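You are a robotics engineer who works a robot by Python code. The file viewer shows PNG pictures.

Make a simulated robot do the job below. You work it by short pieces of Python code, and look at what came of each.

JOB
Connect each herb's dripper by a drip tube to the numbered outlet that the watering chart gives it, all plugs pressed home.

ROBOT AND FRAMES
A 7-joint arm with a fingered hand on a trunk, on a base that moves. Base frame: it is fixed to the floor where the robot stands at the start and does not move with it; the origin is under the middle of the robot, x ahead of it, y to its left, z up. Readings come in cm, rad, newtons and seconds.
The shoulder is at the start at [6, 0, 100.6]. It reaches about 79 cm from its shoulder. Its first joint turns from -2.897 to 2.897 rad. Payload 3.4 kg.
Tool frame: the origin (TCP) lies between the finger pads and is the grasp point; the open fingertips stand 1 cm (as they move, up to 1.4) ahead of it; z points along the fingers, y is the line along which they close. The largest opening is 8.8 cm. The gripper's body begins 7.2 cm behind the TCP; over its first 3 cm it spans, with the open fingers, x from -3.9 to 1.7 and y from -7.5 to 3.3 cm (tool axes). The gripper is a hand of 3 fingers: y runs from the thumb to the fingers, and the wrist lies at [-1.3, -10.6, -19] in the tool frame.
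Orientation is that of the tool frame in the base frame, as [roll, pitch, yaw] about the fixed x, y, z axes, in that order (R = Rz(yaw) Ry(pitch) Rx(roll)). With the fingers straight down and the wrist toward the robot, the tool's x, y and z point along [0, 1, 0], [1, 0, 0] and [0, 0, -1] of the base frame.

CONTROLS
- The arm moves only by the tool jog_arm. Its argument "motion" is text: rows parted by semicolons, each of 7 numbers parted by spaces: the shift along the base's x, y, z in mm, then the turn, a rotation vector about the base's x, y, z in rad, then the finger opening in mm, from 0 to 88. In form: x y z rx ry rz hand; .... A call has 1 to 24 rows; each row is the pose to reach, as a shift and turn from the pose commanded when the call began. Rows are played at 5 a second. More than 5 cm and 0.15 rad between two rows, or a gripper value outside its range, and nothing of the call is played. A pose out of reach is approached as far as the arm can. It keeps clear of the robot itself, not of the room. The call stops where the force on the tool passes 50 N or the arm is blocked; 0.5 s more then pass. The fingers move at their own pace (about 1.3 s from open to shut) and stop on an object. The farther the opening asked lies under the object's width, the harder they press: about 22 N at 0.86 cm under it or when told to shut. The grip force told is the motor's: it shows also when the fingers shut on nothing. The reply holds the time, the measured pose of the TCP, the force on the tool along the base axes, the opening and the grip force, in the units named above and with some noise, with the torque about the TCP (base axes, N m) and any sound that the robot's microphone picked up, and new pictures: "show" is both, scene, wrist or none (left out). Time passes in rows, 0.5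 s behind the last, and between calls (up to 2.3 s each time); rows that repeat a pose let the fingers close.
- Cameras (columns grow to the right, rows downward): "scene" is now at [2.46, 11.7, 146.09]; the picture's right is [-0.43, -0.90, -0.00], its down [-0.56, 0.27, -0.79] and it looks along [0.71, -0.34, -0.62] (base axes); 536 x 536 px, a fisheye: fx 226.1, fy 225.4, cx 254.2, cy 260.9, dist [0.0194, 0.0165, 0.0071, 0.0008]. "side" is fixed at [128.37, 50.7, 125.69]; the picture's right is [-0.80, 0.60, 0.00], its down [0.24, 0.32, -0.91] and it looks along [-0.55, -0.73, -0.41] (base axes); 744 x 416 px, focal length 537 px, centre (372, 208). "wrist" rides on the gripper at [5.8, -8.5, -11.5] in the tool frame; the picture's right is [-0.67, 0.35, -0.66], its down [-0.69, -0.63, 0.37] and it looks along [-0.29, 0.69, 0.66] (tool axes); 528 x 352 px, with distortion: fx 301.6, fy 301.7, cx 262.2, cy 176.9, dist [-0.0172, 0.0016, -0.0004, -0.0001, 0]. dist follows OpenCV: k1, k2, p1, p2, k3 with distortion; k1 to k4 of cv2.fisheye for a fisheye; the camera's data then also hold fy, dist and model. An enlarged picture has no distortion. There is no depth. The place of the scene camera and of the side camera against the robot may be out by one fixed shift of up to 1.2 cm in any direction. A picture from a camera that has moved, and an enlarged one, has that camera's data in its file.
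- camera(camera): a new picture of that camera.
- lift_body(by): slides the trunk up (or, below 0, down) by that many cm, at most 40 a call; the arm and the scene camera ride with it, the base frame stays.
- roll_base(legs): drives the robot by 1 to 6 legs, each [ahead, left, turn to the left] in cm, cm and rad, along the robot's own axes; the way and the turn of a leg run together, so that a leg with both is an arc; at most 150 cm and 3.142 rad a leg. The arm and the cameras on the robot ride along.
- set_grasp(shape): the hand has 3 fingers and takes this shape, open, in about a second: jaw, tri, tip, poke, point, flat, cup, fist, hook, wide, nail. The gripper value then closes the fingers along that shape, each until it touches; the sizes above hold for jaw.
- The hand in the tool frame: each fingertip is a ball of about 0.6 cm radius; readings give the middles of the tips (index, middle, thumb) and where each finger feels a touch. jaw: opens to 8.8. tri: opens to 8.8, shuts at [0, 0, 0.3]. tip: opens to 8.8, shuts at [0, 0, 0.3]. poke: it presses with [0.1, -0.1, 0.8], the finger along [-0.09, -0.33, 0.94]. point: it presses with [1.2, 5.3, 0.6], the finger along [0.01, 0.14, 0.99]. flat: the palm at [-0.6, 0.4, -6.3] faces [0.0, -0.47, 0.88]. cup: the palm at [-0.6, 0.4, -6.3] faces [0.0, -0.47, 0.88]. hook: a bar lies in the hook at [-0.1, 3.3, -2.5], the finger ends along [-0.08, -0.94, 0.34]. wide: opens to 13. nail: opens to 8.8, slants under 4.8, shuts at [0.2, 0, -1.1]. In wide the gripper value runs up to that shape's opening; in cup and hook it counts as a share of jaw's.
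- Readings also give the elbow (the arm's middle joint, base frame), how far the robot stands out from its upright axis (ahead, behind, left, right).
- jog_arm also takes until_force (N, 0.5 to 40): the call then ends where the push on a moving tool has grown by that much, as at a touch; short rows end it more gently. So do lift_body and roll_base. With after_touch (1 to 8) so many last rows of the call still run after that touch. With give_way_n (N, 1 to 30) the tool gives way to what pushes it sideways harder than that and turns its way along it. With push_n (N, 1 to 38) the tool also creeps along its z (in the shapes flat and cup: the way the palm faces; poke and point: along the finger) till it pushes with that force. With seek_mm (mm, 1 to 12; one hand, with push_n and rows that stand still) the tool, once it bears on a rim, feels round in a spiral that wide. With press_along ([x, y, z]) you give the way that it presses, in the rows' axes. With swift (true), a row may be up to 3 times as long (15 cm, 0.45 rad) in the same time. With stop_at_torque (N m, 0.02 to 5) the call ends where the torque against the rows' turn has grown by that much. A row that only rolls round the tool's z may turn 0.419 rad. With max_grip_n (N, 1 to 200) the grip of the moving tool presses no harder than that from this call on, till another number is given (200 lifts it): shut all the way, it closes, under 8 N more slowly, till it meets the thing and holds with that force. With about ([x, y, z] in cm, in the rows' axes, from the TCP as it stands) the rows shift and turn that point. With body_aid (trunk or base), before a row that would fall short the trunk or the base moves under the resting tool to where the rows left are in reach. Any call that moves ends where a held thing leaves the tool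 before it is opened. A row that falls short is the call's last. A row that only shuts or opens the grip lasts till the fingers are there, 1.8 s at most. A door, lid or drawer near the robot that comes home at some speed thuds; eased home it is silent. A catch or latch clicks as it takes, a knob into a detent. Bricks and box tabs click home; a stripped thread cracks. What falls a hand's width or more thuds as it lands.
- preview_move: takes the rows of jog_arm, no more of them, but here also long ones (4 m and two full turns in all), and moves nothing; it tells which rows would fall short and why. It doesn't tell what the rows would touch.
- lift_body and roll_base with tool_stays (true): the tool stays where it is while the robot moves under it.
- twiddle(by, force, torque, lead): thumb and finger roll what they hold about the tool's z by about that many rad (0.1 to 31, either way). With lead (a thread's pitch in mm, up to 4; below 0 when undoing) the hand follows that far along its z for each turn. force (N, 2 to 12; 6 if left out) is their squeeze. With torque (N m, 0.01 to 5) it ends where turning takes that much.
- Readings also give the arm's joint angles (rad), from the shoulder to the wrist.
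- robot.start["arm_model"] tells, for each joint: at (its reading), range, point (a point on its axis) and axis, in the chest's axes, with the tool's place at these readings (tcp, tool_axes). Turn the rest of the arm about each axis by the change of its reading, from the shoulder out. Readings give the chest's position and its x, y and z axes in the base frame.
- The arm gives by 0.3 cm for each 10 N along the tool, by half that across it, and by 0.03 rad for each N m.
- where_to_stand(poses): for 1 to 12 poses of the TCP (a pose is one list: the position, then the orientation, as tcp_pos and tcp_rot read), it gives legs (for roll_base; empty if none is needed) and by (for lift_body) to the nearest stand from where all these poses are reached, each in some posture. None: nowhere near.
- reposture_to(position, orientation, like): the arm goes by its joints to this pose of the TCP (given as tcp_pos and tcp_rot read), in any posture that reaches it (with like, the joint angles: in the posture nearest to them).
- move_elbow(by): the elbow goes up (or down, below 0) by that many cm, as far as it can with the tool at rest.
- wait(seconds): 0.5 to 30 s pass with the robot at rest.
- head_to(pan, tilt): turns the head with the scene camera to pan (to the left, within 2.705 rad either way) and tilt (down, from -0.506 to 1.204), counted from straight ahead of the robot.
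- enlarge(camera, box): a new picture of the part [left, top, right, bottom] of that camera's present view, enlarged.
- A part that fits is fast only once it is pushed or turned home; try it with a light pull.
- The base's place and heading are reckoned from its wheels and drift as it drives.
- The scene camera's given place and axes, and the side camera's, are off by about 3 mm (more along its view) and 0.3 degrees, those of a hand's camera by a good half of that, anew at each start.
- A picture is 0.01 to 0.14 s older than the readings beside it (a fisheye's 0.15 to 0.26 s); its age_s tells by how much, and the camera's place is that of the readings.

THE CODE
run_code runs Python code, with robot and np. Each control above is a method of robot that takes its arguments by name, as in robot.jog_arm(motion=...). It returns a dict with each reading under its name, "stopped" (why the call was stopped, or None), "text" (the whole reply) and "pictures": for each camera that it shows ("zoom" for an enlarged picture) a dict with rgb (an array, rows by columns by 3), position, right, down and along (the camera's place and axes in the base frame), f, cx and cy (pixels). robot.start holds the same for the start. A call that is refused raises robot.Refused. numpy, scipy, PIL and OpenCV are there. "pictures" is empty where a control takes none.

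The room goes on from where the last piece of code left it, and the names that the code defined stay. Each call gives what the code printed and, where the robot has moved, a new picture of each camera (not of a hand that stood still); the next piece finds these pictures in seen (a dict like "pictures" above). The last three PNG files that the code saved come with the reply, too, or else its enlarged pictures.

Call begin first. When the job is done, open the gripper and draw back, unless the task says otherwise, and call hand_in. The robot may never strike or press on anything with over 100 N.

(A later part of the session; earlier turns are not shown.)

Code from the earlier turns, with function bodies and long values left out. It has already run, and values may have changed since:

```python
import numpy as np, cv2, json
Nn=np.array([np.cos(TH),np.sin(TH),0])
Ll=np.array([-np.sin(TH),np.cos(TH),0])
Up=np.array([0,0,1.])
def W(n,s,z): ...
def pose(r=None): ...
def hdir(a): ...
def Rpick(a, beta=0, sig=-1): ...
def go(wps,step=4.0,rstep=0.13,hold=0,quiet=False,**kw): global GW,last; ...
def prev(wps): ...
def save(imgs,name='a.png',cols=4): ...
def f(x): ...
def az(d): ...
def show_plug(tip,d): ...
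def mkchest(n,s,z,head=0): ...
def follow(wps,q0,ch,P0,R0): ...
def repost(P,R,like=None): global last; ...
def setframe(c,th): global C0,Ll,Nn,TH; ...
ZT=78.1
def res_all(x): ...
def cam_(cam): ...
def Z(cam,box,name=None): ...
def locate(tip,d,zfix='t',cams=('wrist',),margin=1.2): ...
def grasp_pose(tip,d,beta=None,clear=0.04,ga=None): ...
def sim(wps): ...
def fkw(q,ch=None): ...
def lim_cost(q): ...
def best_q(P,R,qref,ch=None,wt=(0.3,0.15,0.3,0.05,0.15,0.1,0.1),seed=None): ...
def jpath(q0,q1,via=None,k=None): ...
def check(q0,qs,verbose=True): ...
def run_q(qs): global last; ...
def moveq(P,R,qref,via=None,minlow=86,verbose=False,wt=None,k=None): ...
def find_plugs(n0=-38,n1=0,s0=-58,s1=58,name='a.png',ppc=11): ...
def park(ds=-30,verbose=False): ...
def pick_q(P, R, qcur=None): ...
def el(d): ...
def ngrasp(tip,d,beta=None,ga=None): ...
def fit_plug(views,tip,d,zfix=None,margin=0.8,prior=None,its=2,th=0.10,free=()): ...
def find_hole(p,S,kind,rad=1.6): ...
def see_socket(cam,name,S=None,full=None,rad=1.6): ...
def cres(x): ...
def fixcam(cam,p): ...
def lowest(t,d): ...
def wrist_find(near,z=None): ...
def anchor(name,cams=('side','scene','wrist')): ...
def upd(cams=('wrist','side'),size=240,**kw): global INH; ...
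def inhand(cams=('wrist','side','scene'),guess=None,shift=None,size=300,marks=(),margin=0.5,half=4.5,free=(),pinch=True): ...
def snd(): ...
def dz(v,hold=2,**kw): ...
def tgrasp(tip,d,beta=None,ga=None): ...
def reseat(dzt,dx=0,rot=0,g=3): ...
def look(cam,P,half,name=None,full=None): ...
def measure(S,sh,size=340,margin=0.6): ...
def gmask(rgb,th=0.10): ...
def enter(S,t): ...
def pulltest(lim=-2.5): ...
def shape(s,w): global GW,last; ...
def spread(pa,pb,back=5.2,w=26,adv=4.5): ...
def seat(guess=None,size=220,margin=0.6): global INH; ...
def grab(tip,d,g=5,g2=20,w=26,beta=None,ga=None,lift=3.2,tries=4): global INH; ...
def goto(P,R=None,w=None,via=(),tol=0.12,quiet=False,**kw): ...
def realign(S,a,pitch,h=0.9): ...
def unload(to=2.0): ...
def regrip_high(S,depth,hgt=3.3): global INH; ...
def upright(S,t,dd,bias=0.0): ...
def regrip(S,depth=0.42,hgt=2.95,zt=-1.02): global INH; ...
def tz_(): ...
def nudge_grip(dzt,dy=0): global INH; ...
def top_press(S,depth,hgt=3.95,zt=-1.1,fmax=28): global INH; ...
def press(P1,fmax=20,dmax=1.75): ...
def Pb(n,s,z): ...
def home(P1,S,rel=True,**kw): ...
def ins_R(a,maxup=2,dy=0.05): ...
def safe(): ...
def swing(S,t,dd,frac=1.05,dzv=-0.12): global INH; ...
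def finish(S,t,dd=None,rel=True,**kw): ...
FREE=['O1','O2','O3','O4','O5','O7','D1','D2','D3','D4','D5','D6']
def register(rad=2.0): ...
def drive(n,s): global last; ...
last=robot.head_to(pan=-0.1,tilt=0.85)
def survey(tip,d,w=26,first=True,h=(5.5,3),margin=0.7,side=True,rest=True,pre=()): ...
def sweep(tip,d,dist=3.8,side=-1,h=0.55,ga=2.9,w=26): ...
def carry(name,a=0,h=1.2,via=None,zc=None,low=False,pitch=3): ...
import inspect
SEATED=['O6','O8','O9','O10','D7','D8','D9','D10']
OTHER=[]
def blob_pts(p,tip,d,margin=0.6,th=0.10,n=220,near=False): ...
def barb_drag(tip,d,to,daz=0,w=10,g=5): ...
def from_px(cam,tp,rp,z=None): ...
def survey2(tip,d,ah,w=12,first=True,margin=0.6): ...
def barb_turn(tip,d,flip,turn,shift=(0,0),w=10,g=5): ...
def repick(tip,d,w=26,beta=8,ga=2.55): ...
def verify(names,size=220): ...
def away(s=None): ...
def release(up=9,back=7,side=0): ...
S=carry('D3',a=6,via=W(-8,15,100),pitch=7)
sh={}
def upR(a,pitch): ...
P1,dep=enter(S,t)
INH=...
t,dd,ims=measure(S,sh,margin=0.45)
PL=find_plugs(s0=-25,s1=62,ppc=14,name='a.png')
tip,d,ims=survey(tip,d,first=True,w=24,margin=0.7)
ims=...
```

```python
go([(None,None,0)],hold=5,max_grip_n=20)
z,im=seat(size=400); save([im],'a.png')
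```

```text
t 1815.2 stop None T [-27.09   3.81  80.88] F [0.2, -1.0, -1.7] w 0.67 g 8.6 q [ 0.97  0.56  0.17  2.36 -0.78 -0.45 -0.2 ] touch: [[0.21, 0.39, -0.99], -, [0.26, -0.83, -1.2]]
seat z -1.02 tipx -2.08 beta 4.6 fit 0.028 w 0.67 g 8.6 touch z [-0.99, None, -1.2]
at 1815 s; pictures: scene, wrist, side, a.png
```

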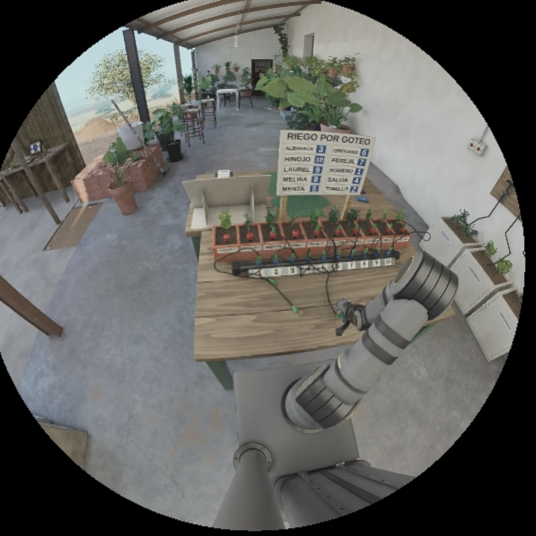

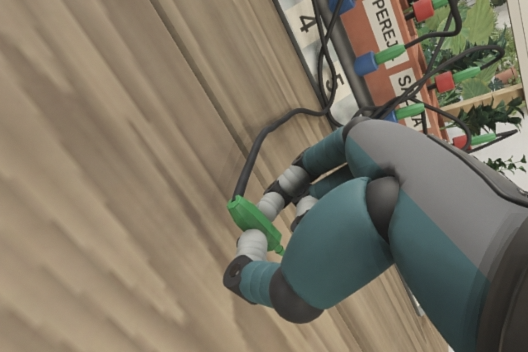

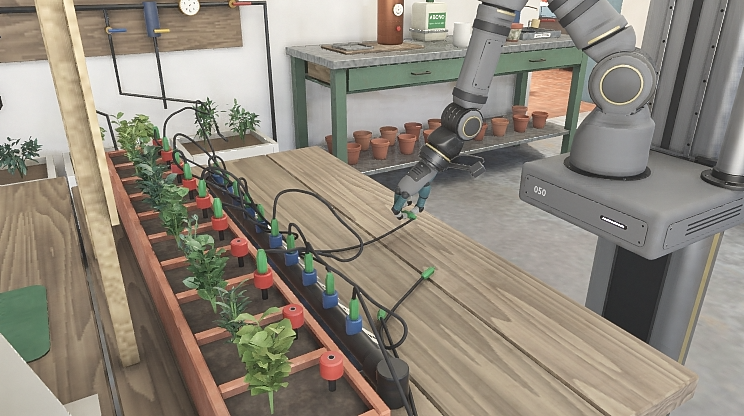

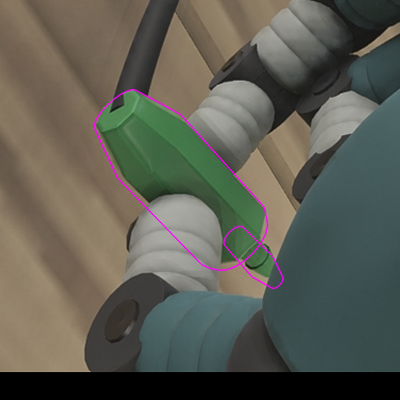

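```python
def laydown(c,a):
    b=np.degrees(np.arctan2(INH[1][2],-INH[1][0])); R=Rpick(a,b); P=np.r_[c[:2],ZT-0.4]
    wps=[(P+3*Up,R,0)]; txt=prev(wps+[(P-0.5*Up,R,0)])
    if 'every row' not in txt: raise RuntimeError(txt[:300])
    go(wps,step=1.5,rstep=0.09,hold=1); safe()
    go([(P+0.6*Up,R,0),(P-0.6*Up,R,0)],step=0.35,until_force=2.0,quiet=True)
    Pn,Rn=pose(); t=Pn+Rn@INH[0]; d=Rn@INH[1]
    go([(None,None,26)],hold=4,quiet=True); go([(pose()[0]+4*Up,None,26)],quiet=True,hold=1)
    return np.r_[t[:2],ZT+0.7],hdir(az(d))
tip,d=laydown(W(-23,9,0),-140)
tip,d,ims=survey(tip,d,first=False,w=24,margin=0.9)
if survey.err<0.032: ims+=grab(tip,d,w=24,beta=8,ga=2.55)
save(ims,'a.png',4)
```

```text
t 1818.0 stop None T [-23.07   8.93  80.73] F [0.2, -1.3, -0.7] w 0.68 g 9.0 q [ 0.16  0.58 -0.11  2.31  0.97 -0.43 -0.41] touch: [[0.16, 0.39, -1.1], -, [0.31, -0.79, -1.2]]
fit 0.018 low -0.09 tip [-22.51   9.03  78.69] az -88.3 el 0.6
down True [-0.15  0.06 -0.  ] [0.1, -0.8, 2.0] None
seat z -1.77 tipx -1.07 beta -36.7 fit 0.025 w 0.82 g 2.6 touch z [-1.17, None, -1.16]
t 1838.2 stop None T [-22.47  11.81  78.47] F [0.3, 0.8, -0.3] w 2.21 g 0.2 q [-0.    0.78 -0.08  2.38  0.56 -0.9  -0.86]
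seat z -0.39 tipx -1.05 beta 34.2 fit 0.028 w 0.53 g 3.4 touch z [-0.45, None, -0.5]
t 1843.3 stop stopped in row 4: the force on the tool changed by as much as was asked; the commanded pose now lies on the row's line, as far along as the tool got T [-22.32  12.64  77.89] F [-0.1, 1.0, 1.3] w 2.09 g 0.2 q [ 0.13  0.73 -0.06  2.39  0.32 -0.77 -0.69]
seat z -2.40 tipx -1.03 beta -26.3 fit 0.028 w 0.45 g 2.8 touch z [None, None, -1.62]
t 1851.0 stop None T [-22.47  13.75  78.56] F [-0.3, 0.2, 0.1] w 2.15 g 0.2 q [-0.21  0.91 -0.08  2.32  0.89 -1.06 -1.02]
seat z -0.67 tipx -0.74 beta 45.8 fit 0.027 w 0.69 g 2.7 touch z [-0.88, None, -0.95]
Traceback (most recent call last):
  File "code166", line 12, in <module>
    if survey.err<0.032: ims+=grab(tip,d,w=24,beta=8,ga=2.55)
                              ~~~~^^^^^^^^^^^^^^^^^^^^^^^^^^^
  File "code57", line 33, in grab
    if not ok: save(ims); raise RuntimeError('grip not centred')
                          ^^^^^^^^^^^^^^^^^^^^^^^^^^^^^^^^^^^^^^
RuntimeError: grip not centred
at 1853 s; pictures: scene, wrist, side, a.png
```

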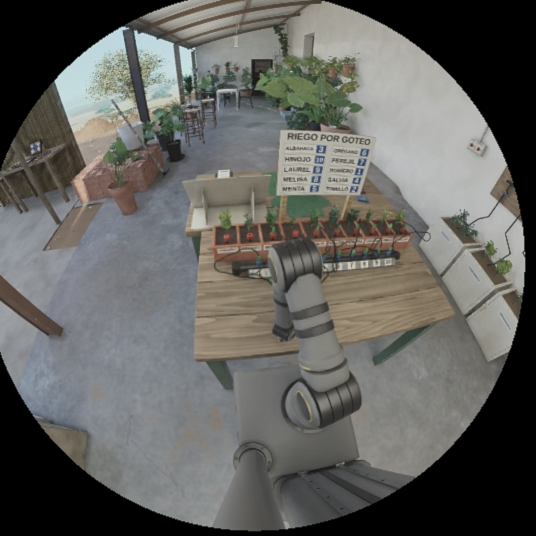

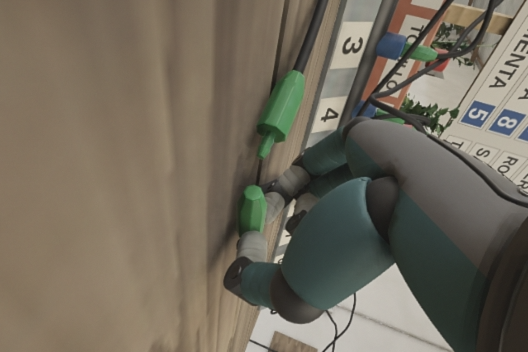

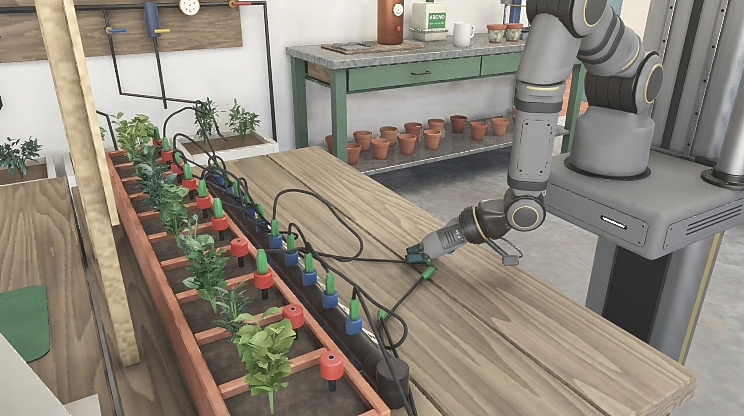

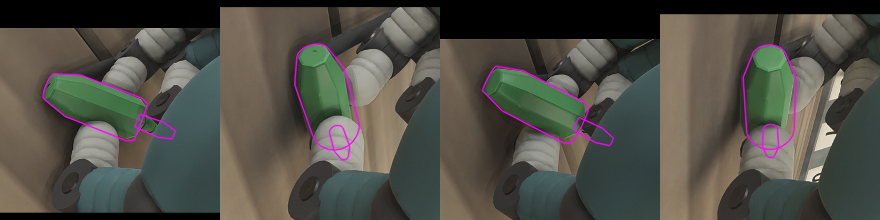

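```python
go([(None,None,24)],hold=3,quiet=True)
P,R=pose()
go([(P+3*Up,R,24)],step=0.8,until_force=3); safe()
wps=[(W(-22,11,85),Rpick(-90,5),24)]
print(prev(wps)[:200])
go(wps,step=1.0,rstep=0.08,until_force=4,hold=1); safe()
tip,d=wrist_find(W(-22.5,11,78.8)); show_plug(tip,d)
save([cam_('wrist')['rgb'],look('side',W(-20,12,79),8)['rgb']],'a.png',2)
```

```text
t 1856.4 stop None T [-22.45  13.6   81.61] F [0.4, -0.5, 0.6] w 2.44 g 0.1 q [-0.2   0.77 -0.08  2.39  0.9  -1.03 -1.09]
every row is in reach
fingertips at the last pose, as now bent (base frame): [[72.8, -15.7, 86.0], [70.7, -16.2, 89.1], [69.2, -15.3, 86.2]]
t 1859.2 stop None T [-22.06  11.05  84.9 ] F [0.1, 0.2, 0.6] w 2.44 g 0.1 q [ 0.87  0.42  0.37  2.37 -0.49 -0.24 -0.09]
  blob [-21.   19.8  78.9] az -156
  blob [-22.76  15.84  78.9 ] az -88
tip [-22.67  13.55  78.9 ] az -87.8 el 0.0
at 1859 s; pictures: scene, wrist, side, a.png
```

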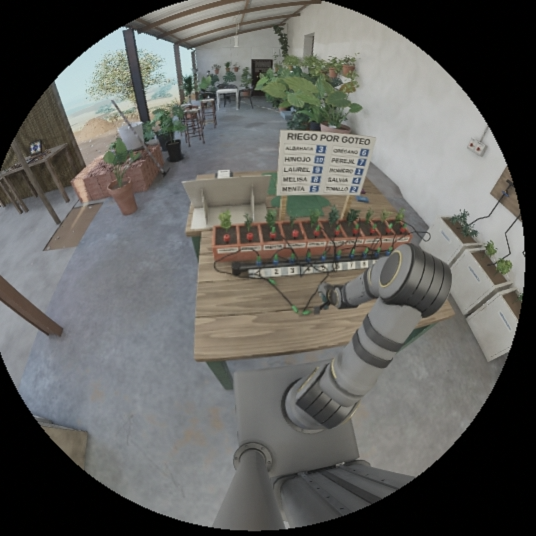

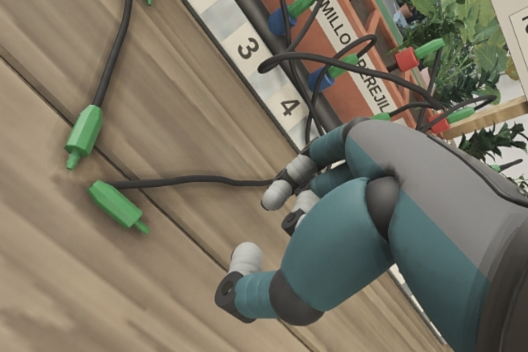

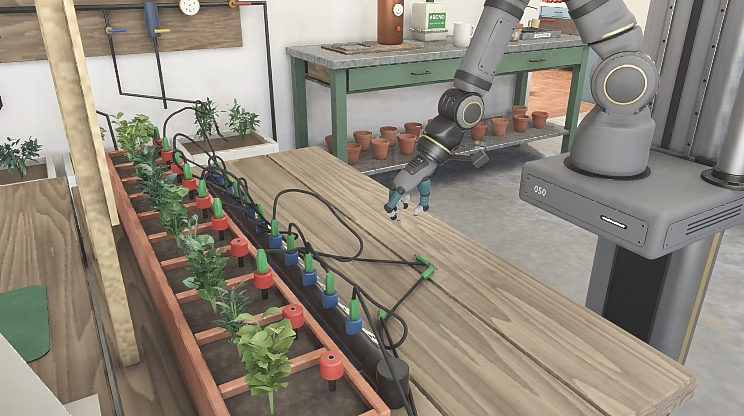

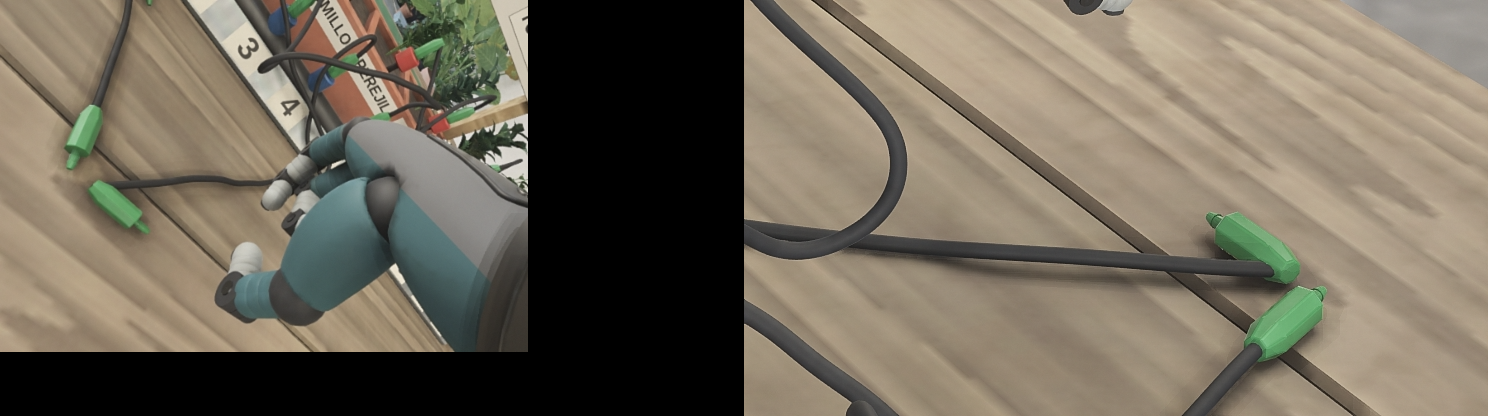

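```python
def barb_path(tip,d,path,flip=False,w=10,g=5):
    a0=az(d); f=180 if flip else 0; dd=hdir(a0); off=np.array([0.25,-0.1,0])
    R=Rpick(a0+f,0); P=tip-0.3*dd-R@off; P[2]=ZT-0.4; wps=[]
    for n_,s_,a_ in path:
        Rk=Rpick(a_+f,0); Q=W(n_,s_,0)-0.3*hdir(a_)-Rk@off; Q[2]=ZT-0.1; wps.append((Q,Rk,0))
    txt=prev([(P+2.2*Up,R,w),(P,R,w)]+wps)
    if 'every row' not in txt: raise RuntimeError(txt[:300])
    goto(P+2.2*Up,R,w,quiet=True); safe()
    go([(P+0.6*Up,R,w),(P-0.7*Up,R,w)],step=0.3,until_force=2.5,quiet=True); print('z',pose()[0][2]-P[2],last.get('touch'))
    go([(pose()[0]+0.05*Up,None,0)],hold=4,max_grip_n=g,quiet=True); print(last['width'],last.get('touch'))
    im=look('wrist',tip-dd,4.5)['rgb']
    go(wps,step=0.8,rstep=0.13,hold=1,until_force=5); im2=cam_('wrist')['rgb']
    go([(pose()[0]-0.2*Up,None,20)],hold=3,quiet=True); go([(pose()[0]+5*Up,None,26)],quiet=True,hold=1)
    return W(*path[-1][:2],ZT+0.7),hdir(path[-1][2]),[im,im2,cam_('wrist')['rgb']]
OTHER[:]=[(W(-22.9,18.8,ZT+0.7),hdir(-156))]
tip,d,ims=survey2(tip,d,-88,first=False); OTHER[:]=[]
tip,d,ims2=barb_path(tip,d,[(-23.3,11,-100),(-24.8,8.5,-125),(-26.5,7.3,-160),(-27.8,8.3,-185),(-29.8,9.3,-198)])
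save(ims,'b.png',4); save(ims2,'a.png',3)
```

```text
fit 0.025 tip [-22.47  13.39  78.46] az -88.7 el 0.8
z -0.15999999999998238 [[0.68, 0.79, -0.54], None, None]
0.19 [[0.27, 0.2, -1.11], None, [0.4, -0.3, -1.12]]
t 1872.9 stop None T [-29.93   9.12  78.16] F [0.7, 0.3, -0.4] w 0.19 g 4.5 q [ 0.29  0.7   0.12  2.22  1.9  -0.77 -0.31] touch: [[0.38, 0.16, -1.08], -, [0.43, -0.34, -1.08]]
at 1875 s; pictures: scene, wrist, side, b.png, a.png
```

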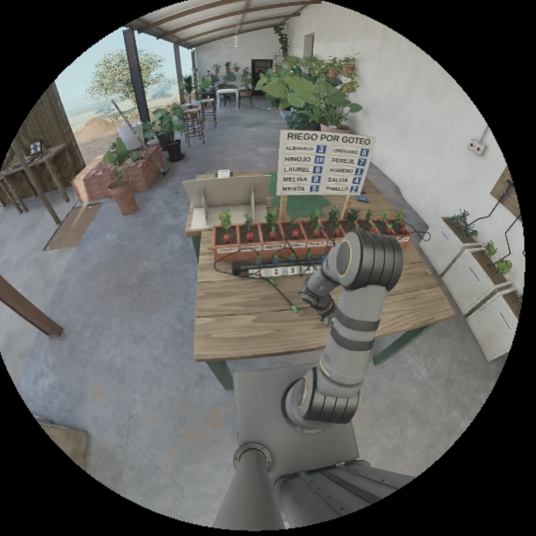

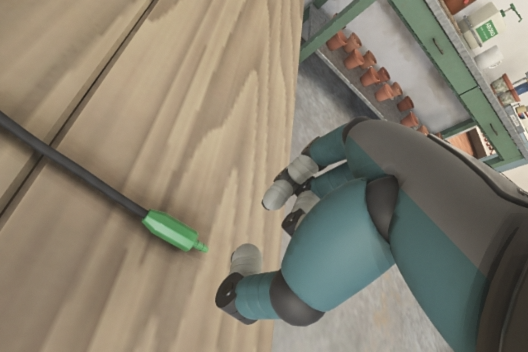

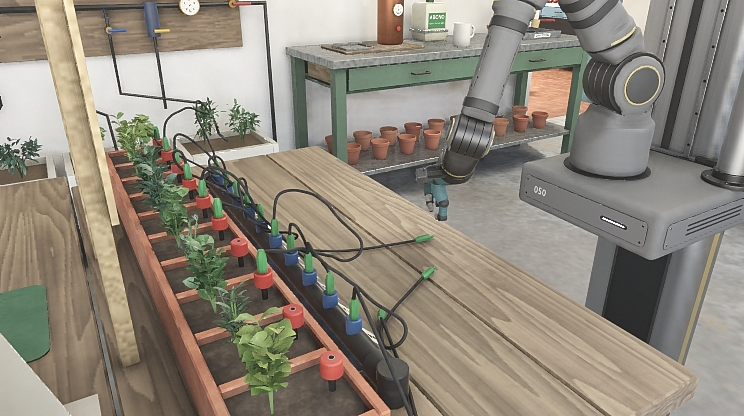

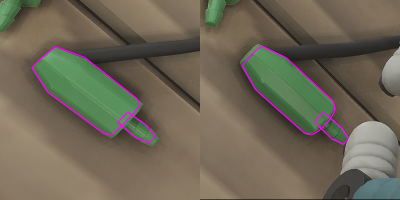

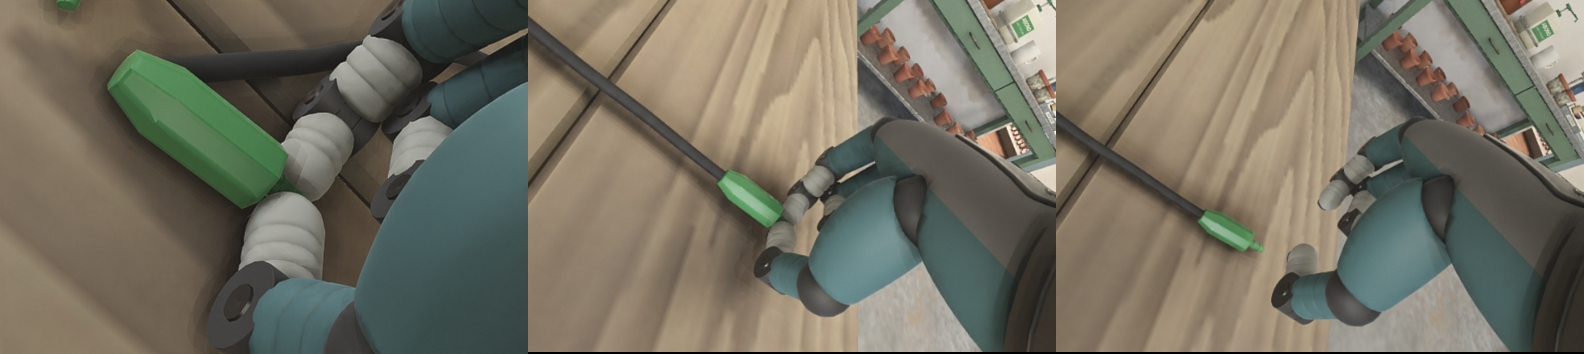

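```python
exec(inspect.getsource(grab).replace("        z,im=reseat(","        if abs(b)>15: save(ims); raise RuntimeError('plug tipped')\n        z,im=reseat(").replace("-1.35<z<-0.85","-1.35<z<-0.8"))
tip,d,ims=survey(tip,d,first=False,w=24,margin=0.9)
if survey.err<0.032: ims+=grab(tip,d,w=24,beta=9,ga=2.55)
save(ims,'a.png',4)
```

```text
fit 0.026 low -0.10 tip [-29.96   9.17  78.8 ] az 171.3 el 2.7
down True [-0.13  0.24  0.06] [0.0, -0.5, 1.3] [[0.5, 1.53, -0.4], None, None]
seat z -1.11 tipx -2.23 beta 6.4 fit 0.027 w 0.71 g 3.3 touch z [-0.84, None, -1.11]
seat z -1.29 tipx -1.98 beta 7.0 fit 0.028 w 0.6 g 8.7 touch z [-1.09, None, -1.25]
at 1886 s; pictures: scene, wrist, side, a.png
```

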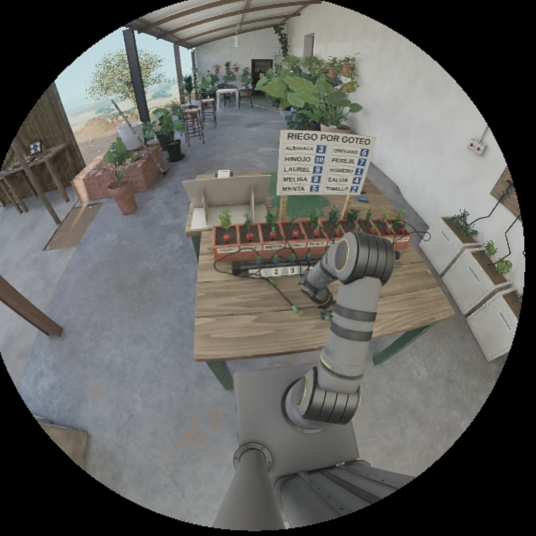

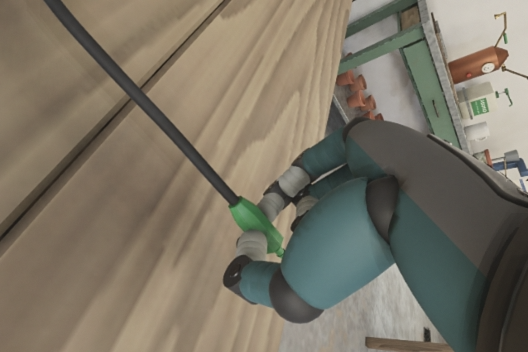

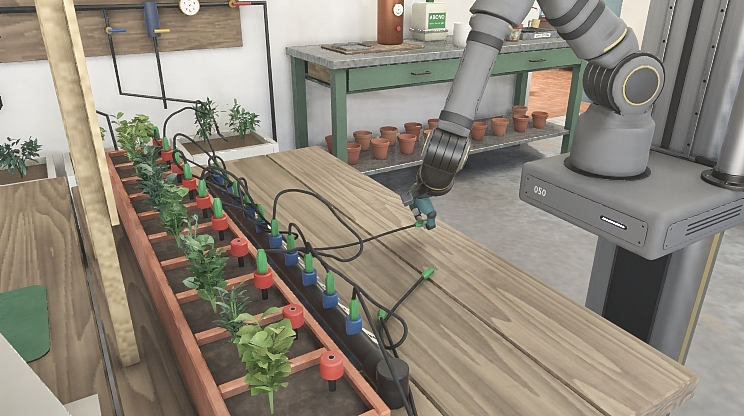

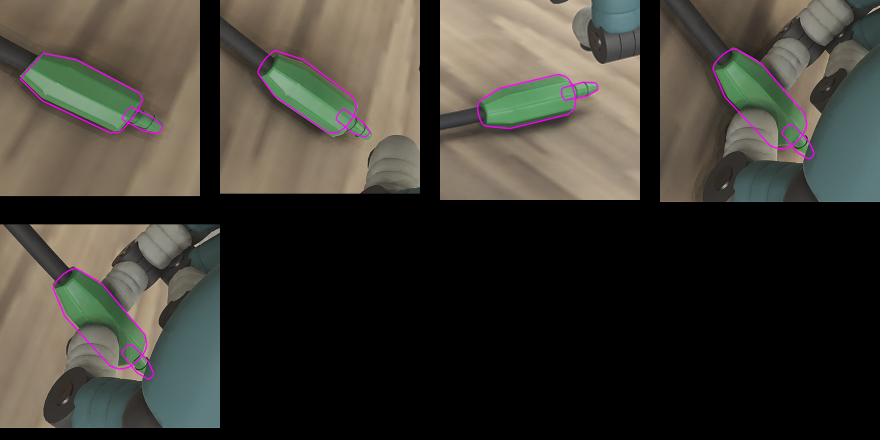

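```python
go([(None,None,0)],hold=6,max_grip_n=30); print(last['text'])
z,im=seat(size=400); save([im],'a.png')
```

```text
t 1887.2 stop None T [-28.06   8.61  80.89] F [-0.5, 0.2, 0.1] w 0.61 g 9.4 q [ 0.37  0.68  0.19  2.09  2.06 -0.92 -0.79] touch: [[0.34, 0.31, -1.1], -, [0.15, -0.76, -1.2]]
time_s: 1887.2
tcp_pos: [64.66, -17.52, 80.89]
tcp_rot: [3.139, 0.207, -0.259]
wrist_force: [-0.5, 0.2, 0.1]
mean force: [0.04, -0.11, -0.17]
moment: [0.03, -0.06, 0.0]
width: 0.61
grip_force: 9.4
shape: nail
fingertips: [[0.32, 0.72, -0.98], [-0.64, -0.2, -4.81], [0.22, -1.13, -1.19]]
touch: [[0.34, 0.31, -1.1], -, [0.15, -0.76, -1.2]]
joint angles: [0.368, 0.675, 0.194, 2.091, 2.063, -0.923, -0.785]
elbow: [54.64, -6.52, 127.14]
joints allow a turn about the tool's z of: [4.712, -5.061]
trunk travel left (down, up): [-56.2, 2.8]
robot x, y, heading: [31.86, 2.15, -0.111]
stands out: [46.5, 27.2, 28.0, 26.4]
chest position: [31.9, 2.48, 108.83]
chest axes: [[0.9939, -0.1101, 0.0002], [0.1101, 0.9939, -0.0003], [-0.0002, 0.0004, 1.0]]
head pan, tilt: [-0.099, 0.848]
seat z -1.28 tipx -2.00 beta 5.0 fit 0.029 w 0.61 g 9.4 touch z [-1.1, None, -1.2]
at 1887 s; pictures: scene, wrist, side, a.png
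```

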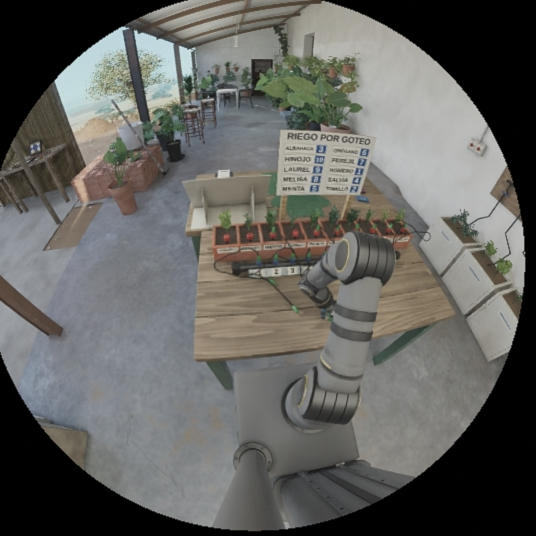

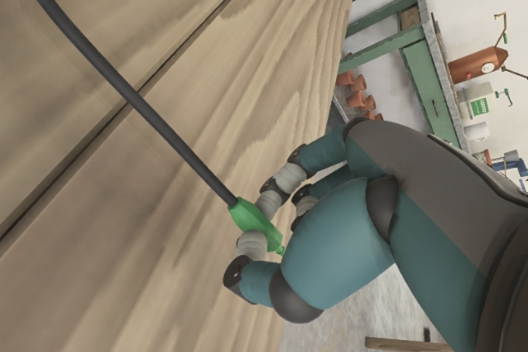

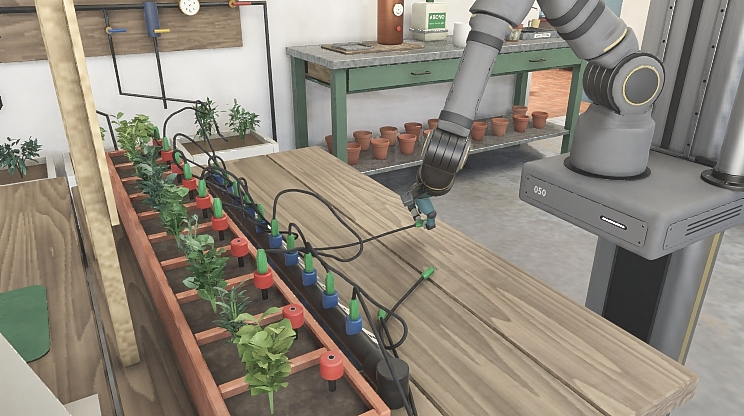

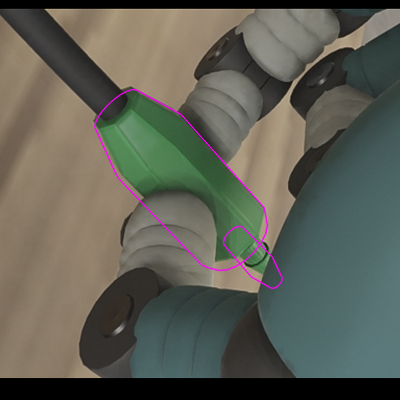

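```python
go([(None,None,0)],hold=1,max_grip_n=20,quiet=True)
wps=[(W(-28,14,86),Rpick(175,5),0),(W(-27,22,93),Rpick(180,5),0),(W(-23,25,102),Rpick(180,0),0)]
txt=prev(wps); print(txt[:200])
if 'every row' in txt:
    go(wps,step=1.5,rstep=0.08,hold=1); safe()
z,im=seat(size=300); save([im,cam_('side')['rgb']],'a.png',2)
```

```text
every row is in reach
fingertips at the last pose, as now bent (base frame): [[71.8, -2.5, 103.2], [70.8, -1.5, 107.0], [71.8, -0.6, 103.3]]
t 1892.6 stop None T [-23.1   25.09 102.07] F [0.3, 1.2, 0.1] w 0.62 g 8.9 q [ 0.16  0.11  0.5   2.03  2.47 -1.33 -0.96] touch: [[0.36, 0.39, -1.08], -, [0.2, -0.83, -1.08]]
seat z -0.93 tipx -2.09 beta -5.3 fit 0.026 w 0.62 g 8.9 touch z [-1.08, None, -1.08]
at 1893 s; pictures: scene, wrist, side, a.png
```

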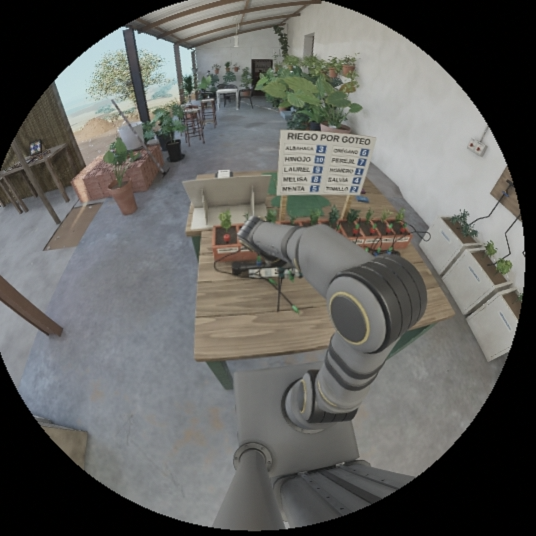

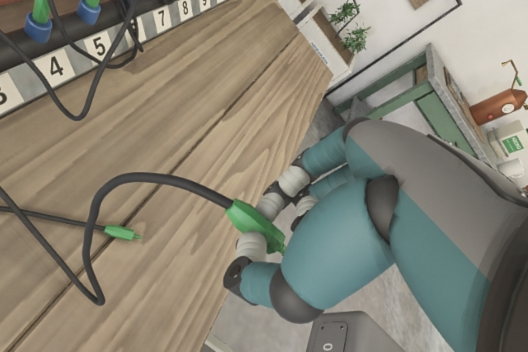

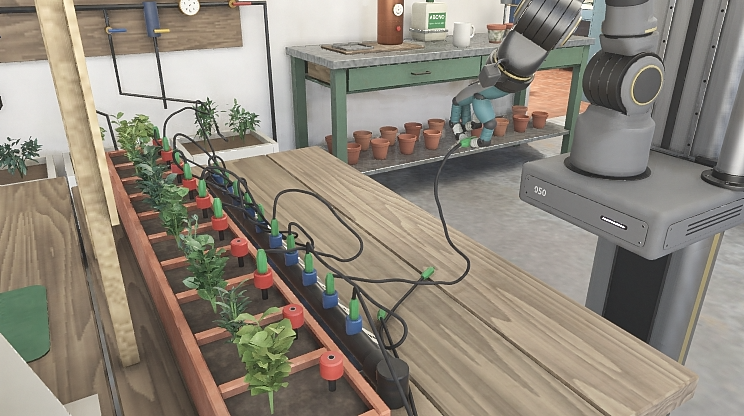

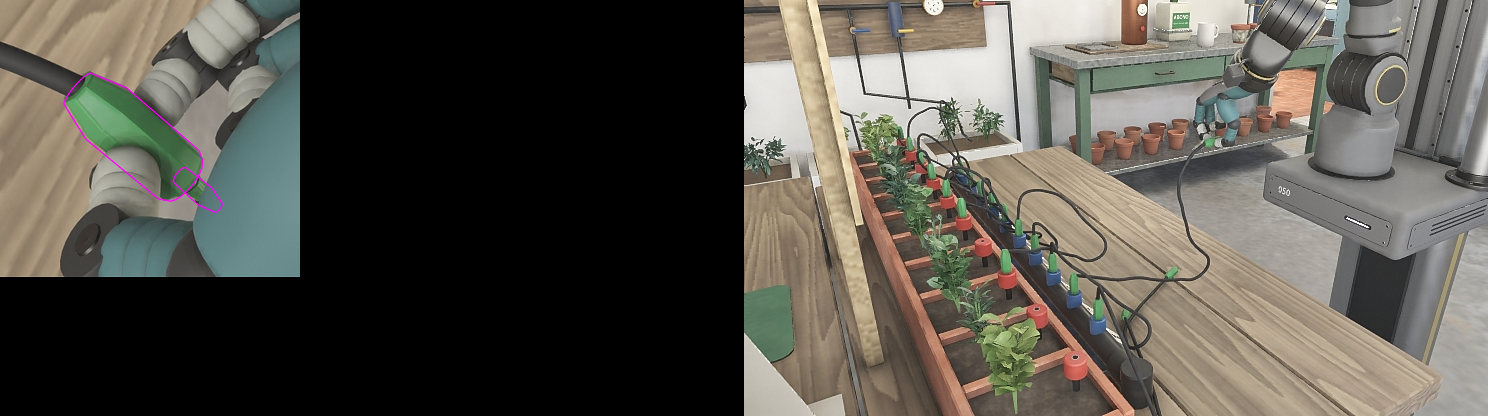

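```python
wps=[(W(-14,17,103),Rpick(-140,-10),0),(W(-6,12,102),Rpick(-150,-45),0)]
txt=prev(wps); print(txt[:200])
if 'every row' not in txt: raise RuntimeError('reach')
go(wps,step=1.5,rstep=0.08,hold=1); safe()
z,im=seat(size=300)
S=carry('D4',a=-8,via=W(-1,12,101),pitch=5,zc=99)
sh={}
t,dd,ims=measure(S,sh); save([im]+ims,'b.png',4); save([look('scene',S-3*Up-4*Nn+2*Ll,16)['rgb'],look('side',S-2*Up-6*Nn,11)['rgb']],'c.png',2)
```

```text
every row is in reach
fingertips at the last pose, as now bent (base frame): [[86.8, -17.4, 103.0], [83.3, -18.0, 105.0], [86.0, -15.7, 102.9]]
t 1900.6 stop None T [ -6.05  11.98 102.03] F [-0.4, -0.7, 0.3] w 0.62 g 8.6 q [ 1.02  0.34  0.77  2.07  0.73 -0.22  0.12] touch: [[0.23, 0.43, -1.1], -, [0.23, -0.78, -1.13]]
seat z -1.28 tipx -1.93 beta -7.8 fit 0.021 w 0.62 g 8.6 touch z [-1.1, None, -1.13]
t 1907.6 stop None T [11.06 14.2  93.55] F [0.0, 0.7, 0.8] w 0.62 g 8.8 q [ 0.33  1.42  0.69  1.06  0.49 -1.26  0.56] touch: [[0.3, 0.41, -1.11], -, [0.18, -0.72, -1.18]]
inhand 0.029 ['wrist', 'side', 'scene'] tip_tool [-1.93 -0.01 -1.76] d_tool [-0.97  0.07 -0.23] T [ 9.15 14.39 91.78] d [-0.33 -0.07 -0.94]
   beta -13.4 at pinch [ 0.25 -0.17 -1.24] w 0.62 g 8.8 [[0.32, 0.72, -1.11], [0.19, -1.19, -1.09]]
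   tip-hole [-0.28 -0.25  1.15]
at 1908 s; pictures: scene, wrist, side, b.png, c.png
```

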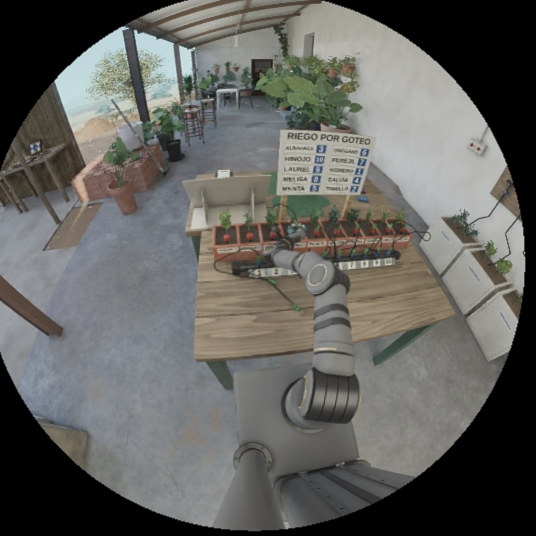

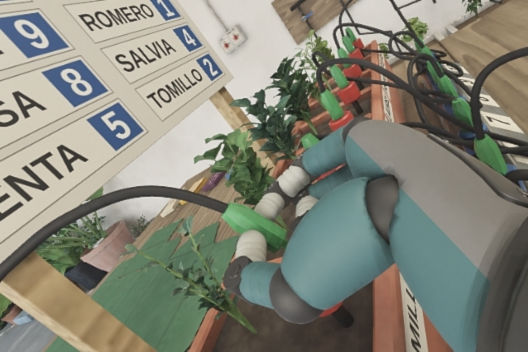

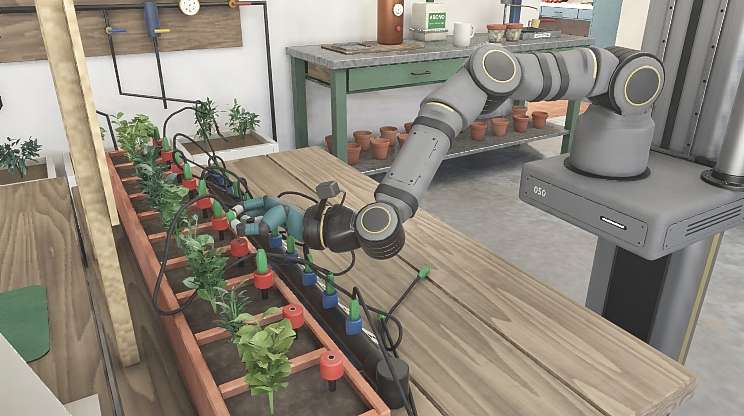

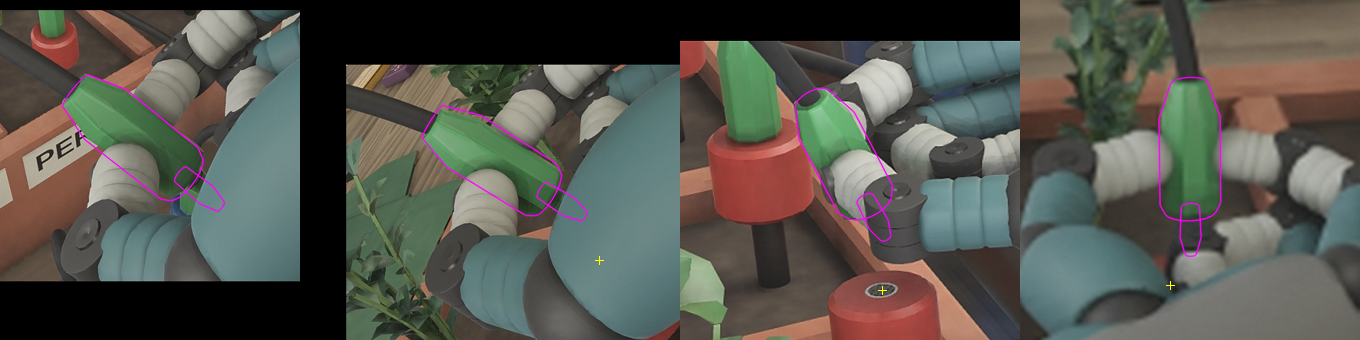

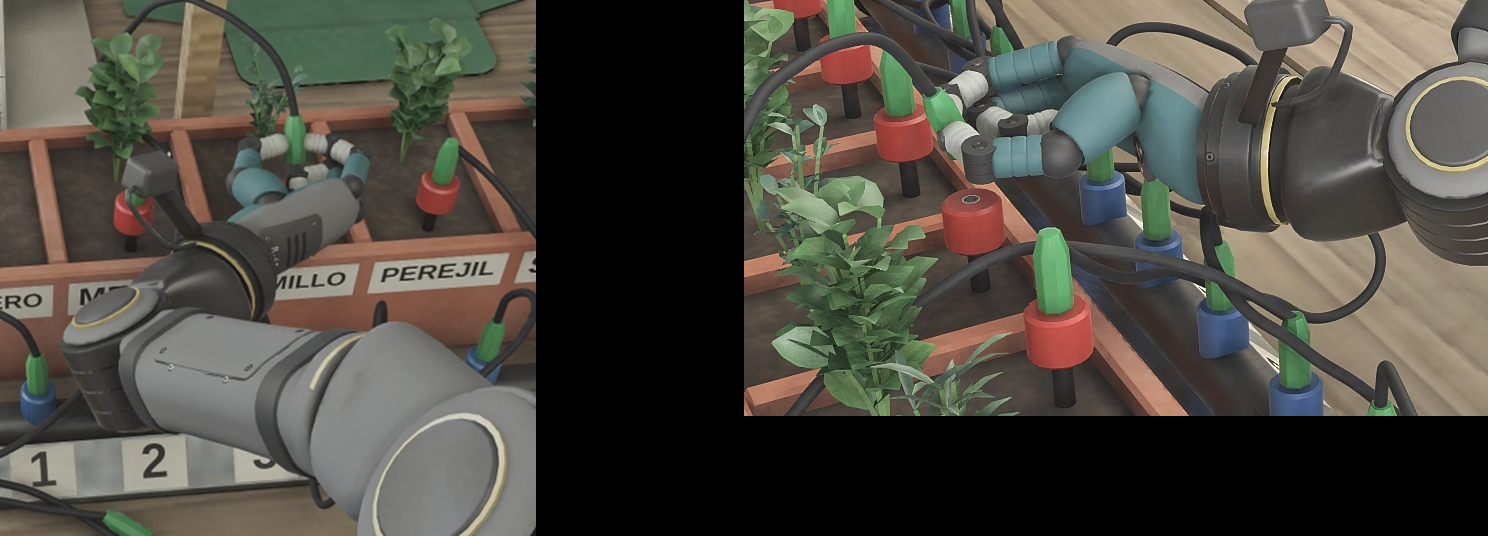

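```python
P1,dep=enter(S+0.04*hdir(0),t)
t,dd,ims=measure(S,sh,margin=0.45); save(ims,'b.png',3)
```

```text
entered depth 0.25 xy [ 0.09 -0.03] [0.8, -0.3, 1.6] 0.5 [[0.3, 0.36, -1.14], None, [0.28, -0.82, -1.17]] stopped in row 8: the force on the tool 
inhand 0.030 ['wrist', 'side', 'scene'] tip_tool [-1.88  0.11 -1.81] d_tool [-0.98  0.11 -0.17] T [ 9.49 14.49 90.44] d [-0.28 -0.12 -0.95]
   beta -10.1 at pinch [ 0.25 -0.12 -1.43] w 0.5 g 20.3 [[0.36, 0.65, -1.0], [0.3, -1.16, -1.22]]
   tip-hole [ 0.06 -0.14 -0.19]
at 1911 s; pictures: scene, wrist, side, b.png
```

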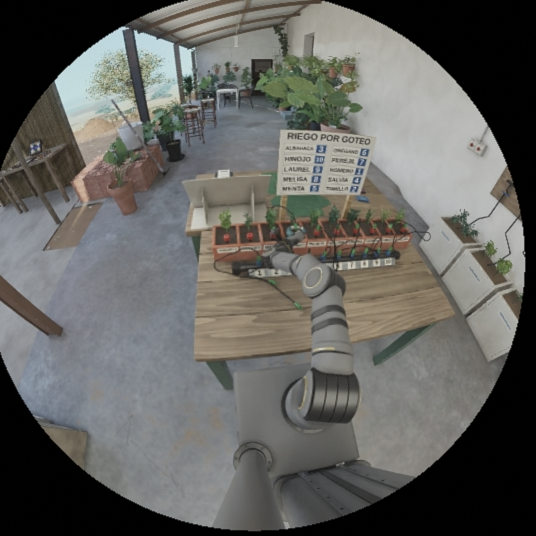

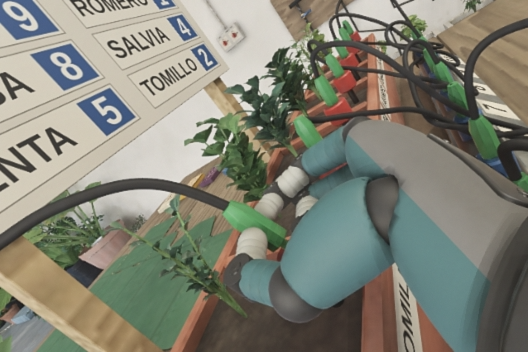

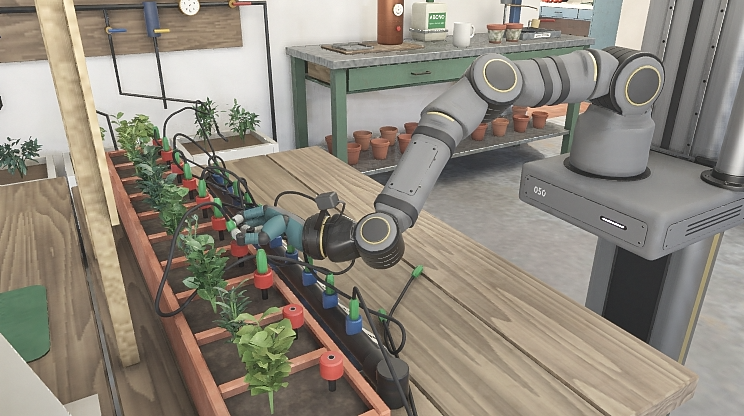

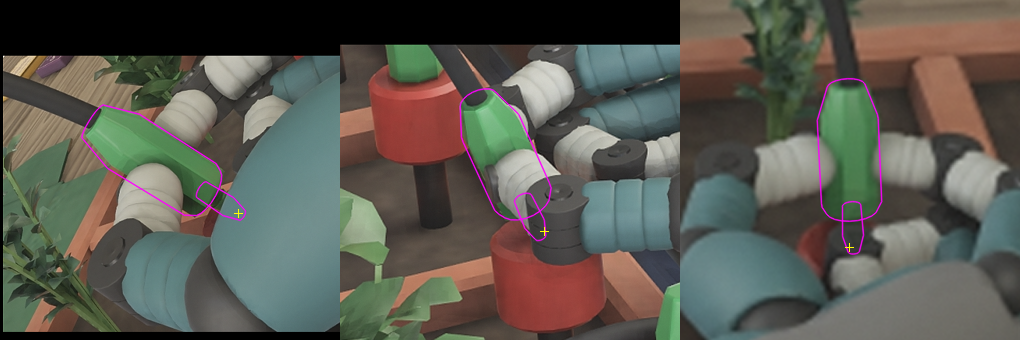

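```python
R=pose()[1]; dev=(dd-0.04*R[:,1])*[1,1,0]
t,dd,ims=swing(S,t,dev-Up,frac=1.0,dzv=-0.12); print(last.get('touch'))
e=S-t
if e[2]>0.18 and np.linalg.norm(e[:2])<0.3:
    P1=pose()[0]+e[2]*Up
    ok=press(P1,fmax=16.5,dmax=1.5); print(ok,last.get('touch'))
    P,R=pose(); INH=(R.T@(S-(0.95 if ok else 0.5)*Up-P),R.T@-Up)
    t,dd,im2=measure(S,sh,margin=0.4); ims+=im2
save(ims,'b.png',3)
```

```text
swing [-0.61 -0.17 -0.12] [1.5, -0.8, 4.1] None 0.61
inhand 0.030 ['wrist', 'side', 'scene'] tip_tool [-1.79 -0.31 -1.32] d_tool [-1.   -0.04  0.05] T [ 9.42 14.66 90.32] d [-0.04  0.   -1.  ]
   beta 3.0 at pinch [ 0.25 -0.22 -1.42] w 0.58 g 19.9 [[0.29, 0.67, -1.11], [0.43, -1.12, -1.16]]
   tip-hole [-0.01  0.03 -0.31]
[[0.29, 0.41, -1.02], None, [0.41, -0.76, -1.19]]
press 0.55:4.9 0.82:9.0 0.81:10.7 1.14:9.1heard: snap 1.19:12.0 1.34:15.9 F [0.85, 0.26, 15.93] 0.54 None
True [[0.33, 0.38, -1.0], None, [0.42, -0.78, -1.1]]
inhand 0.034 ['wrist', 'side', 'scene'] tip_tool [-1.48 -0.48 -1.23] d_tool [-0.99 -0.11  0.08] T [ 9.42 14.75 89.57] d [ 0.01  0.05 -1.  ]
   beta 4.8 at pinch [ 0.25 -0.3  -1.38] w 0.54 g 19.8 [[0.27, 0.74, -1.09], [0.43, -1.11, -1.21]]
   tip-hole [-0.01  0.12 -1.06]
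at 1918 s; pictures: scene, wrist, side, b.png
```

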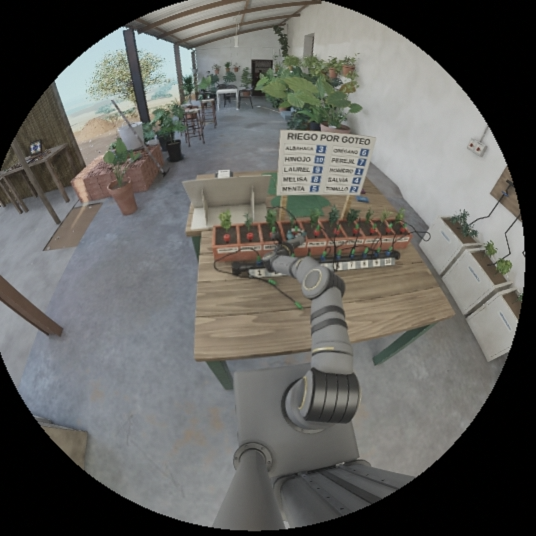

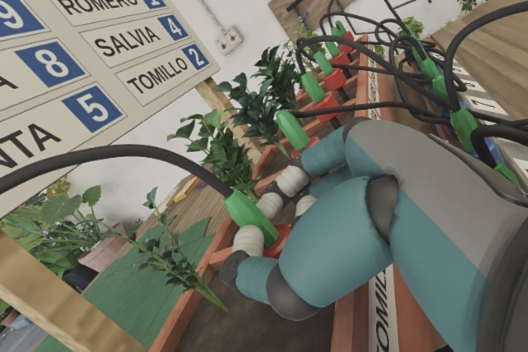

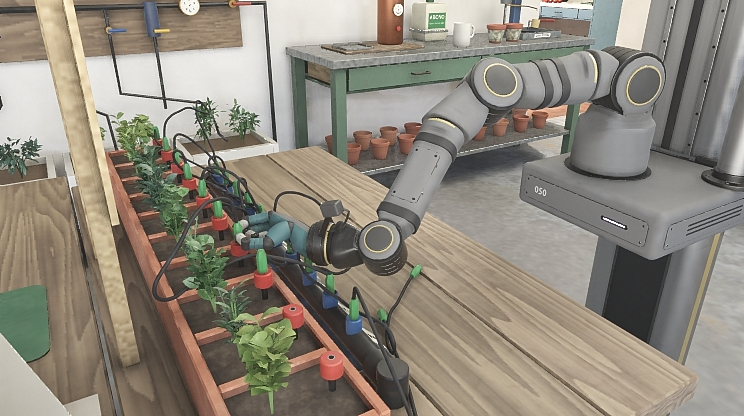

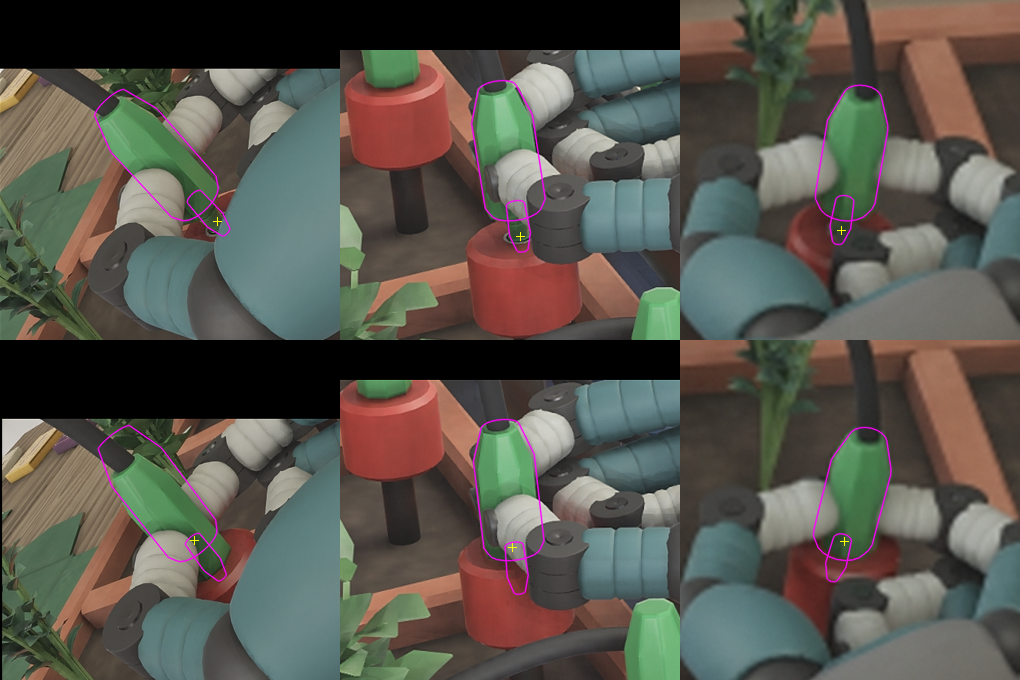

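```python
pulltest(-2.0); go([(pose()[0]-0.2*Up,None,0)],hold=1,quiet=True)
SEATED.append('D4'); FREE.remove('D4')
release(up=9,back=11)
away(18)
PL=find_plugs(s0=-25,s1=62,ppc=14,name='a.png')
save([look('scene',W(0,30,84),15)['rgb'],look('side',W(-4,28,82),10)['rgb']],'c.png',2)
```

```text
pull 91.29:9.2 91.22:3.2 91.33:-2.5
t 1928.6 stop None T [ -0.14  15.74 100.3 ] F [-0.6, 0.8, -0.3] w 2.77 g 0.1 q [ 0.57  1.    0.8   1.84  0.58 -1.55  0.69]
t 1934.4 stop None T [-12.9   18.03 103.11] F [-1.1, -0.6, -0.1] w 2.77 g 0.1 q [ 0.74  0.73  0.98  2.39  0.74 -1.76  0.88]
t 1940.3 stop None T [-32.03  -5.23 100.86] F [0.8, 0.1, 0.1] w 2.77 g 0.1 q [ 1.69  0.4   1.28  2.08  1.81 -1.23 -1.85]
0:(-8.5,24.6,-124,A5.3) 1:(-21.2,16.8,-146,A5.1)
at 1940 s; pictures: scene, wrist, side, a.png, c.png
```

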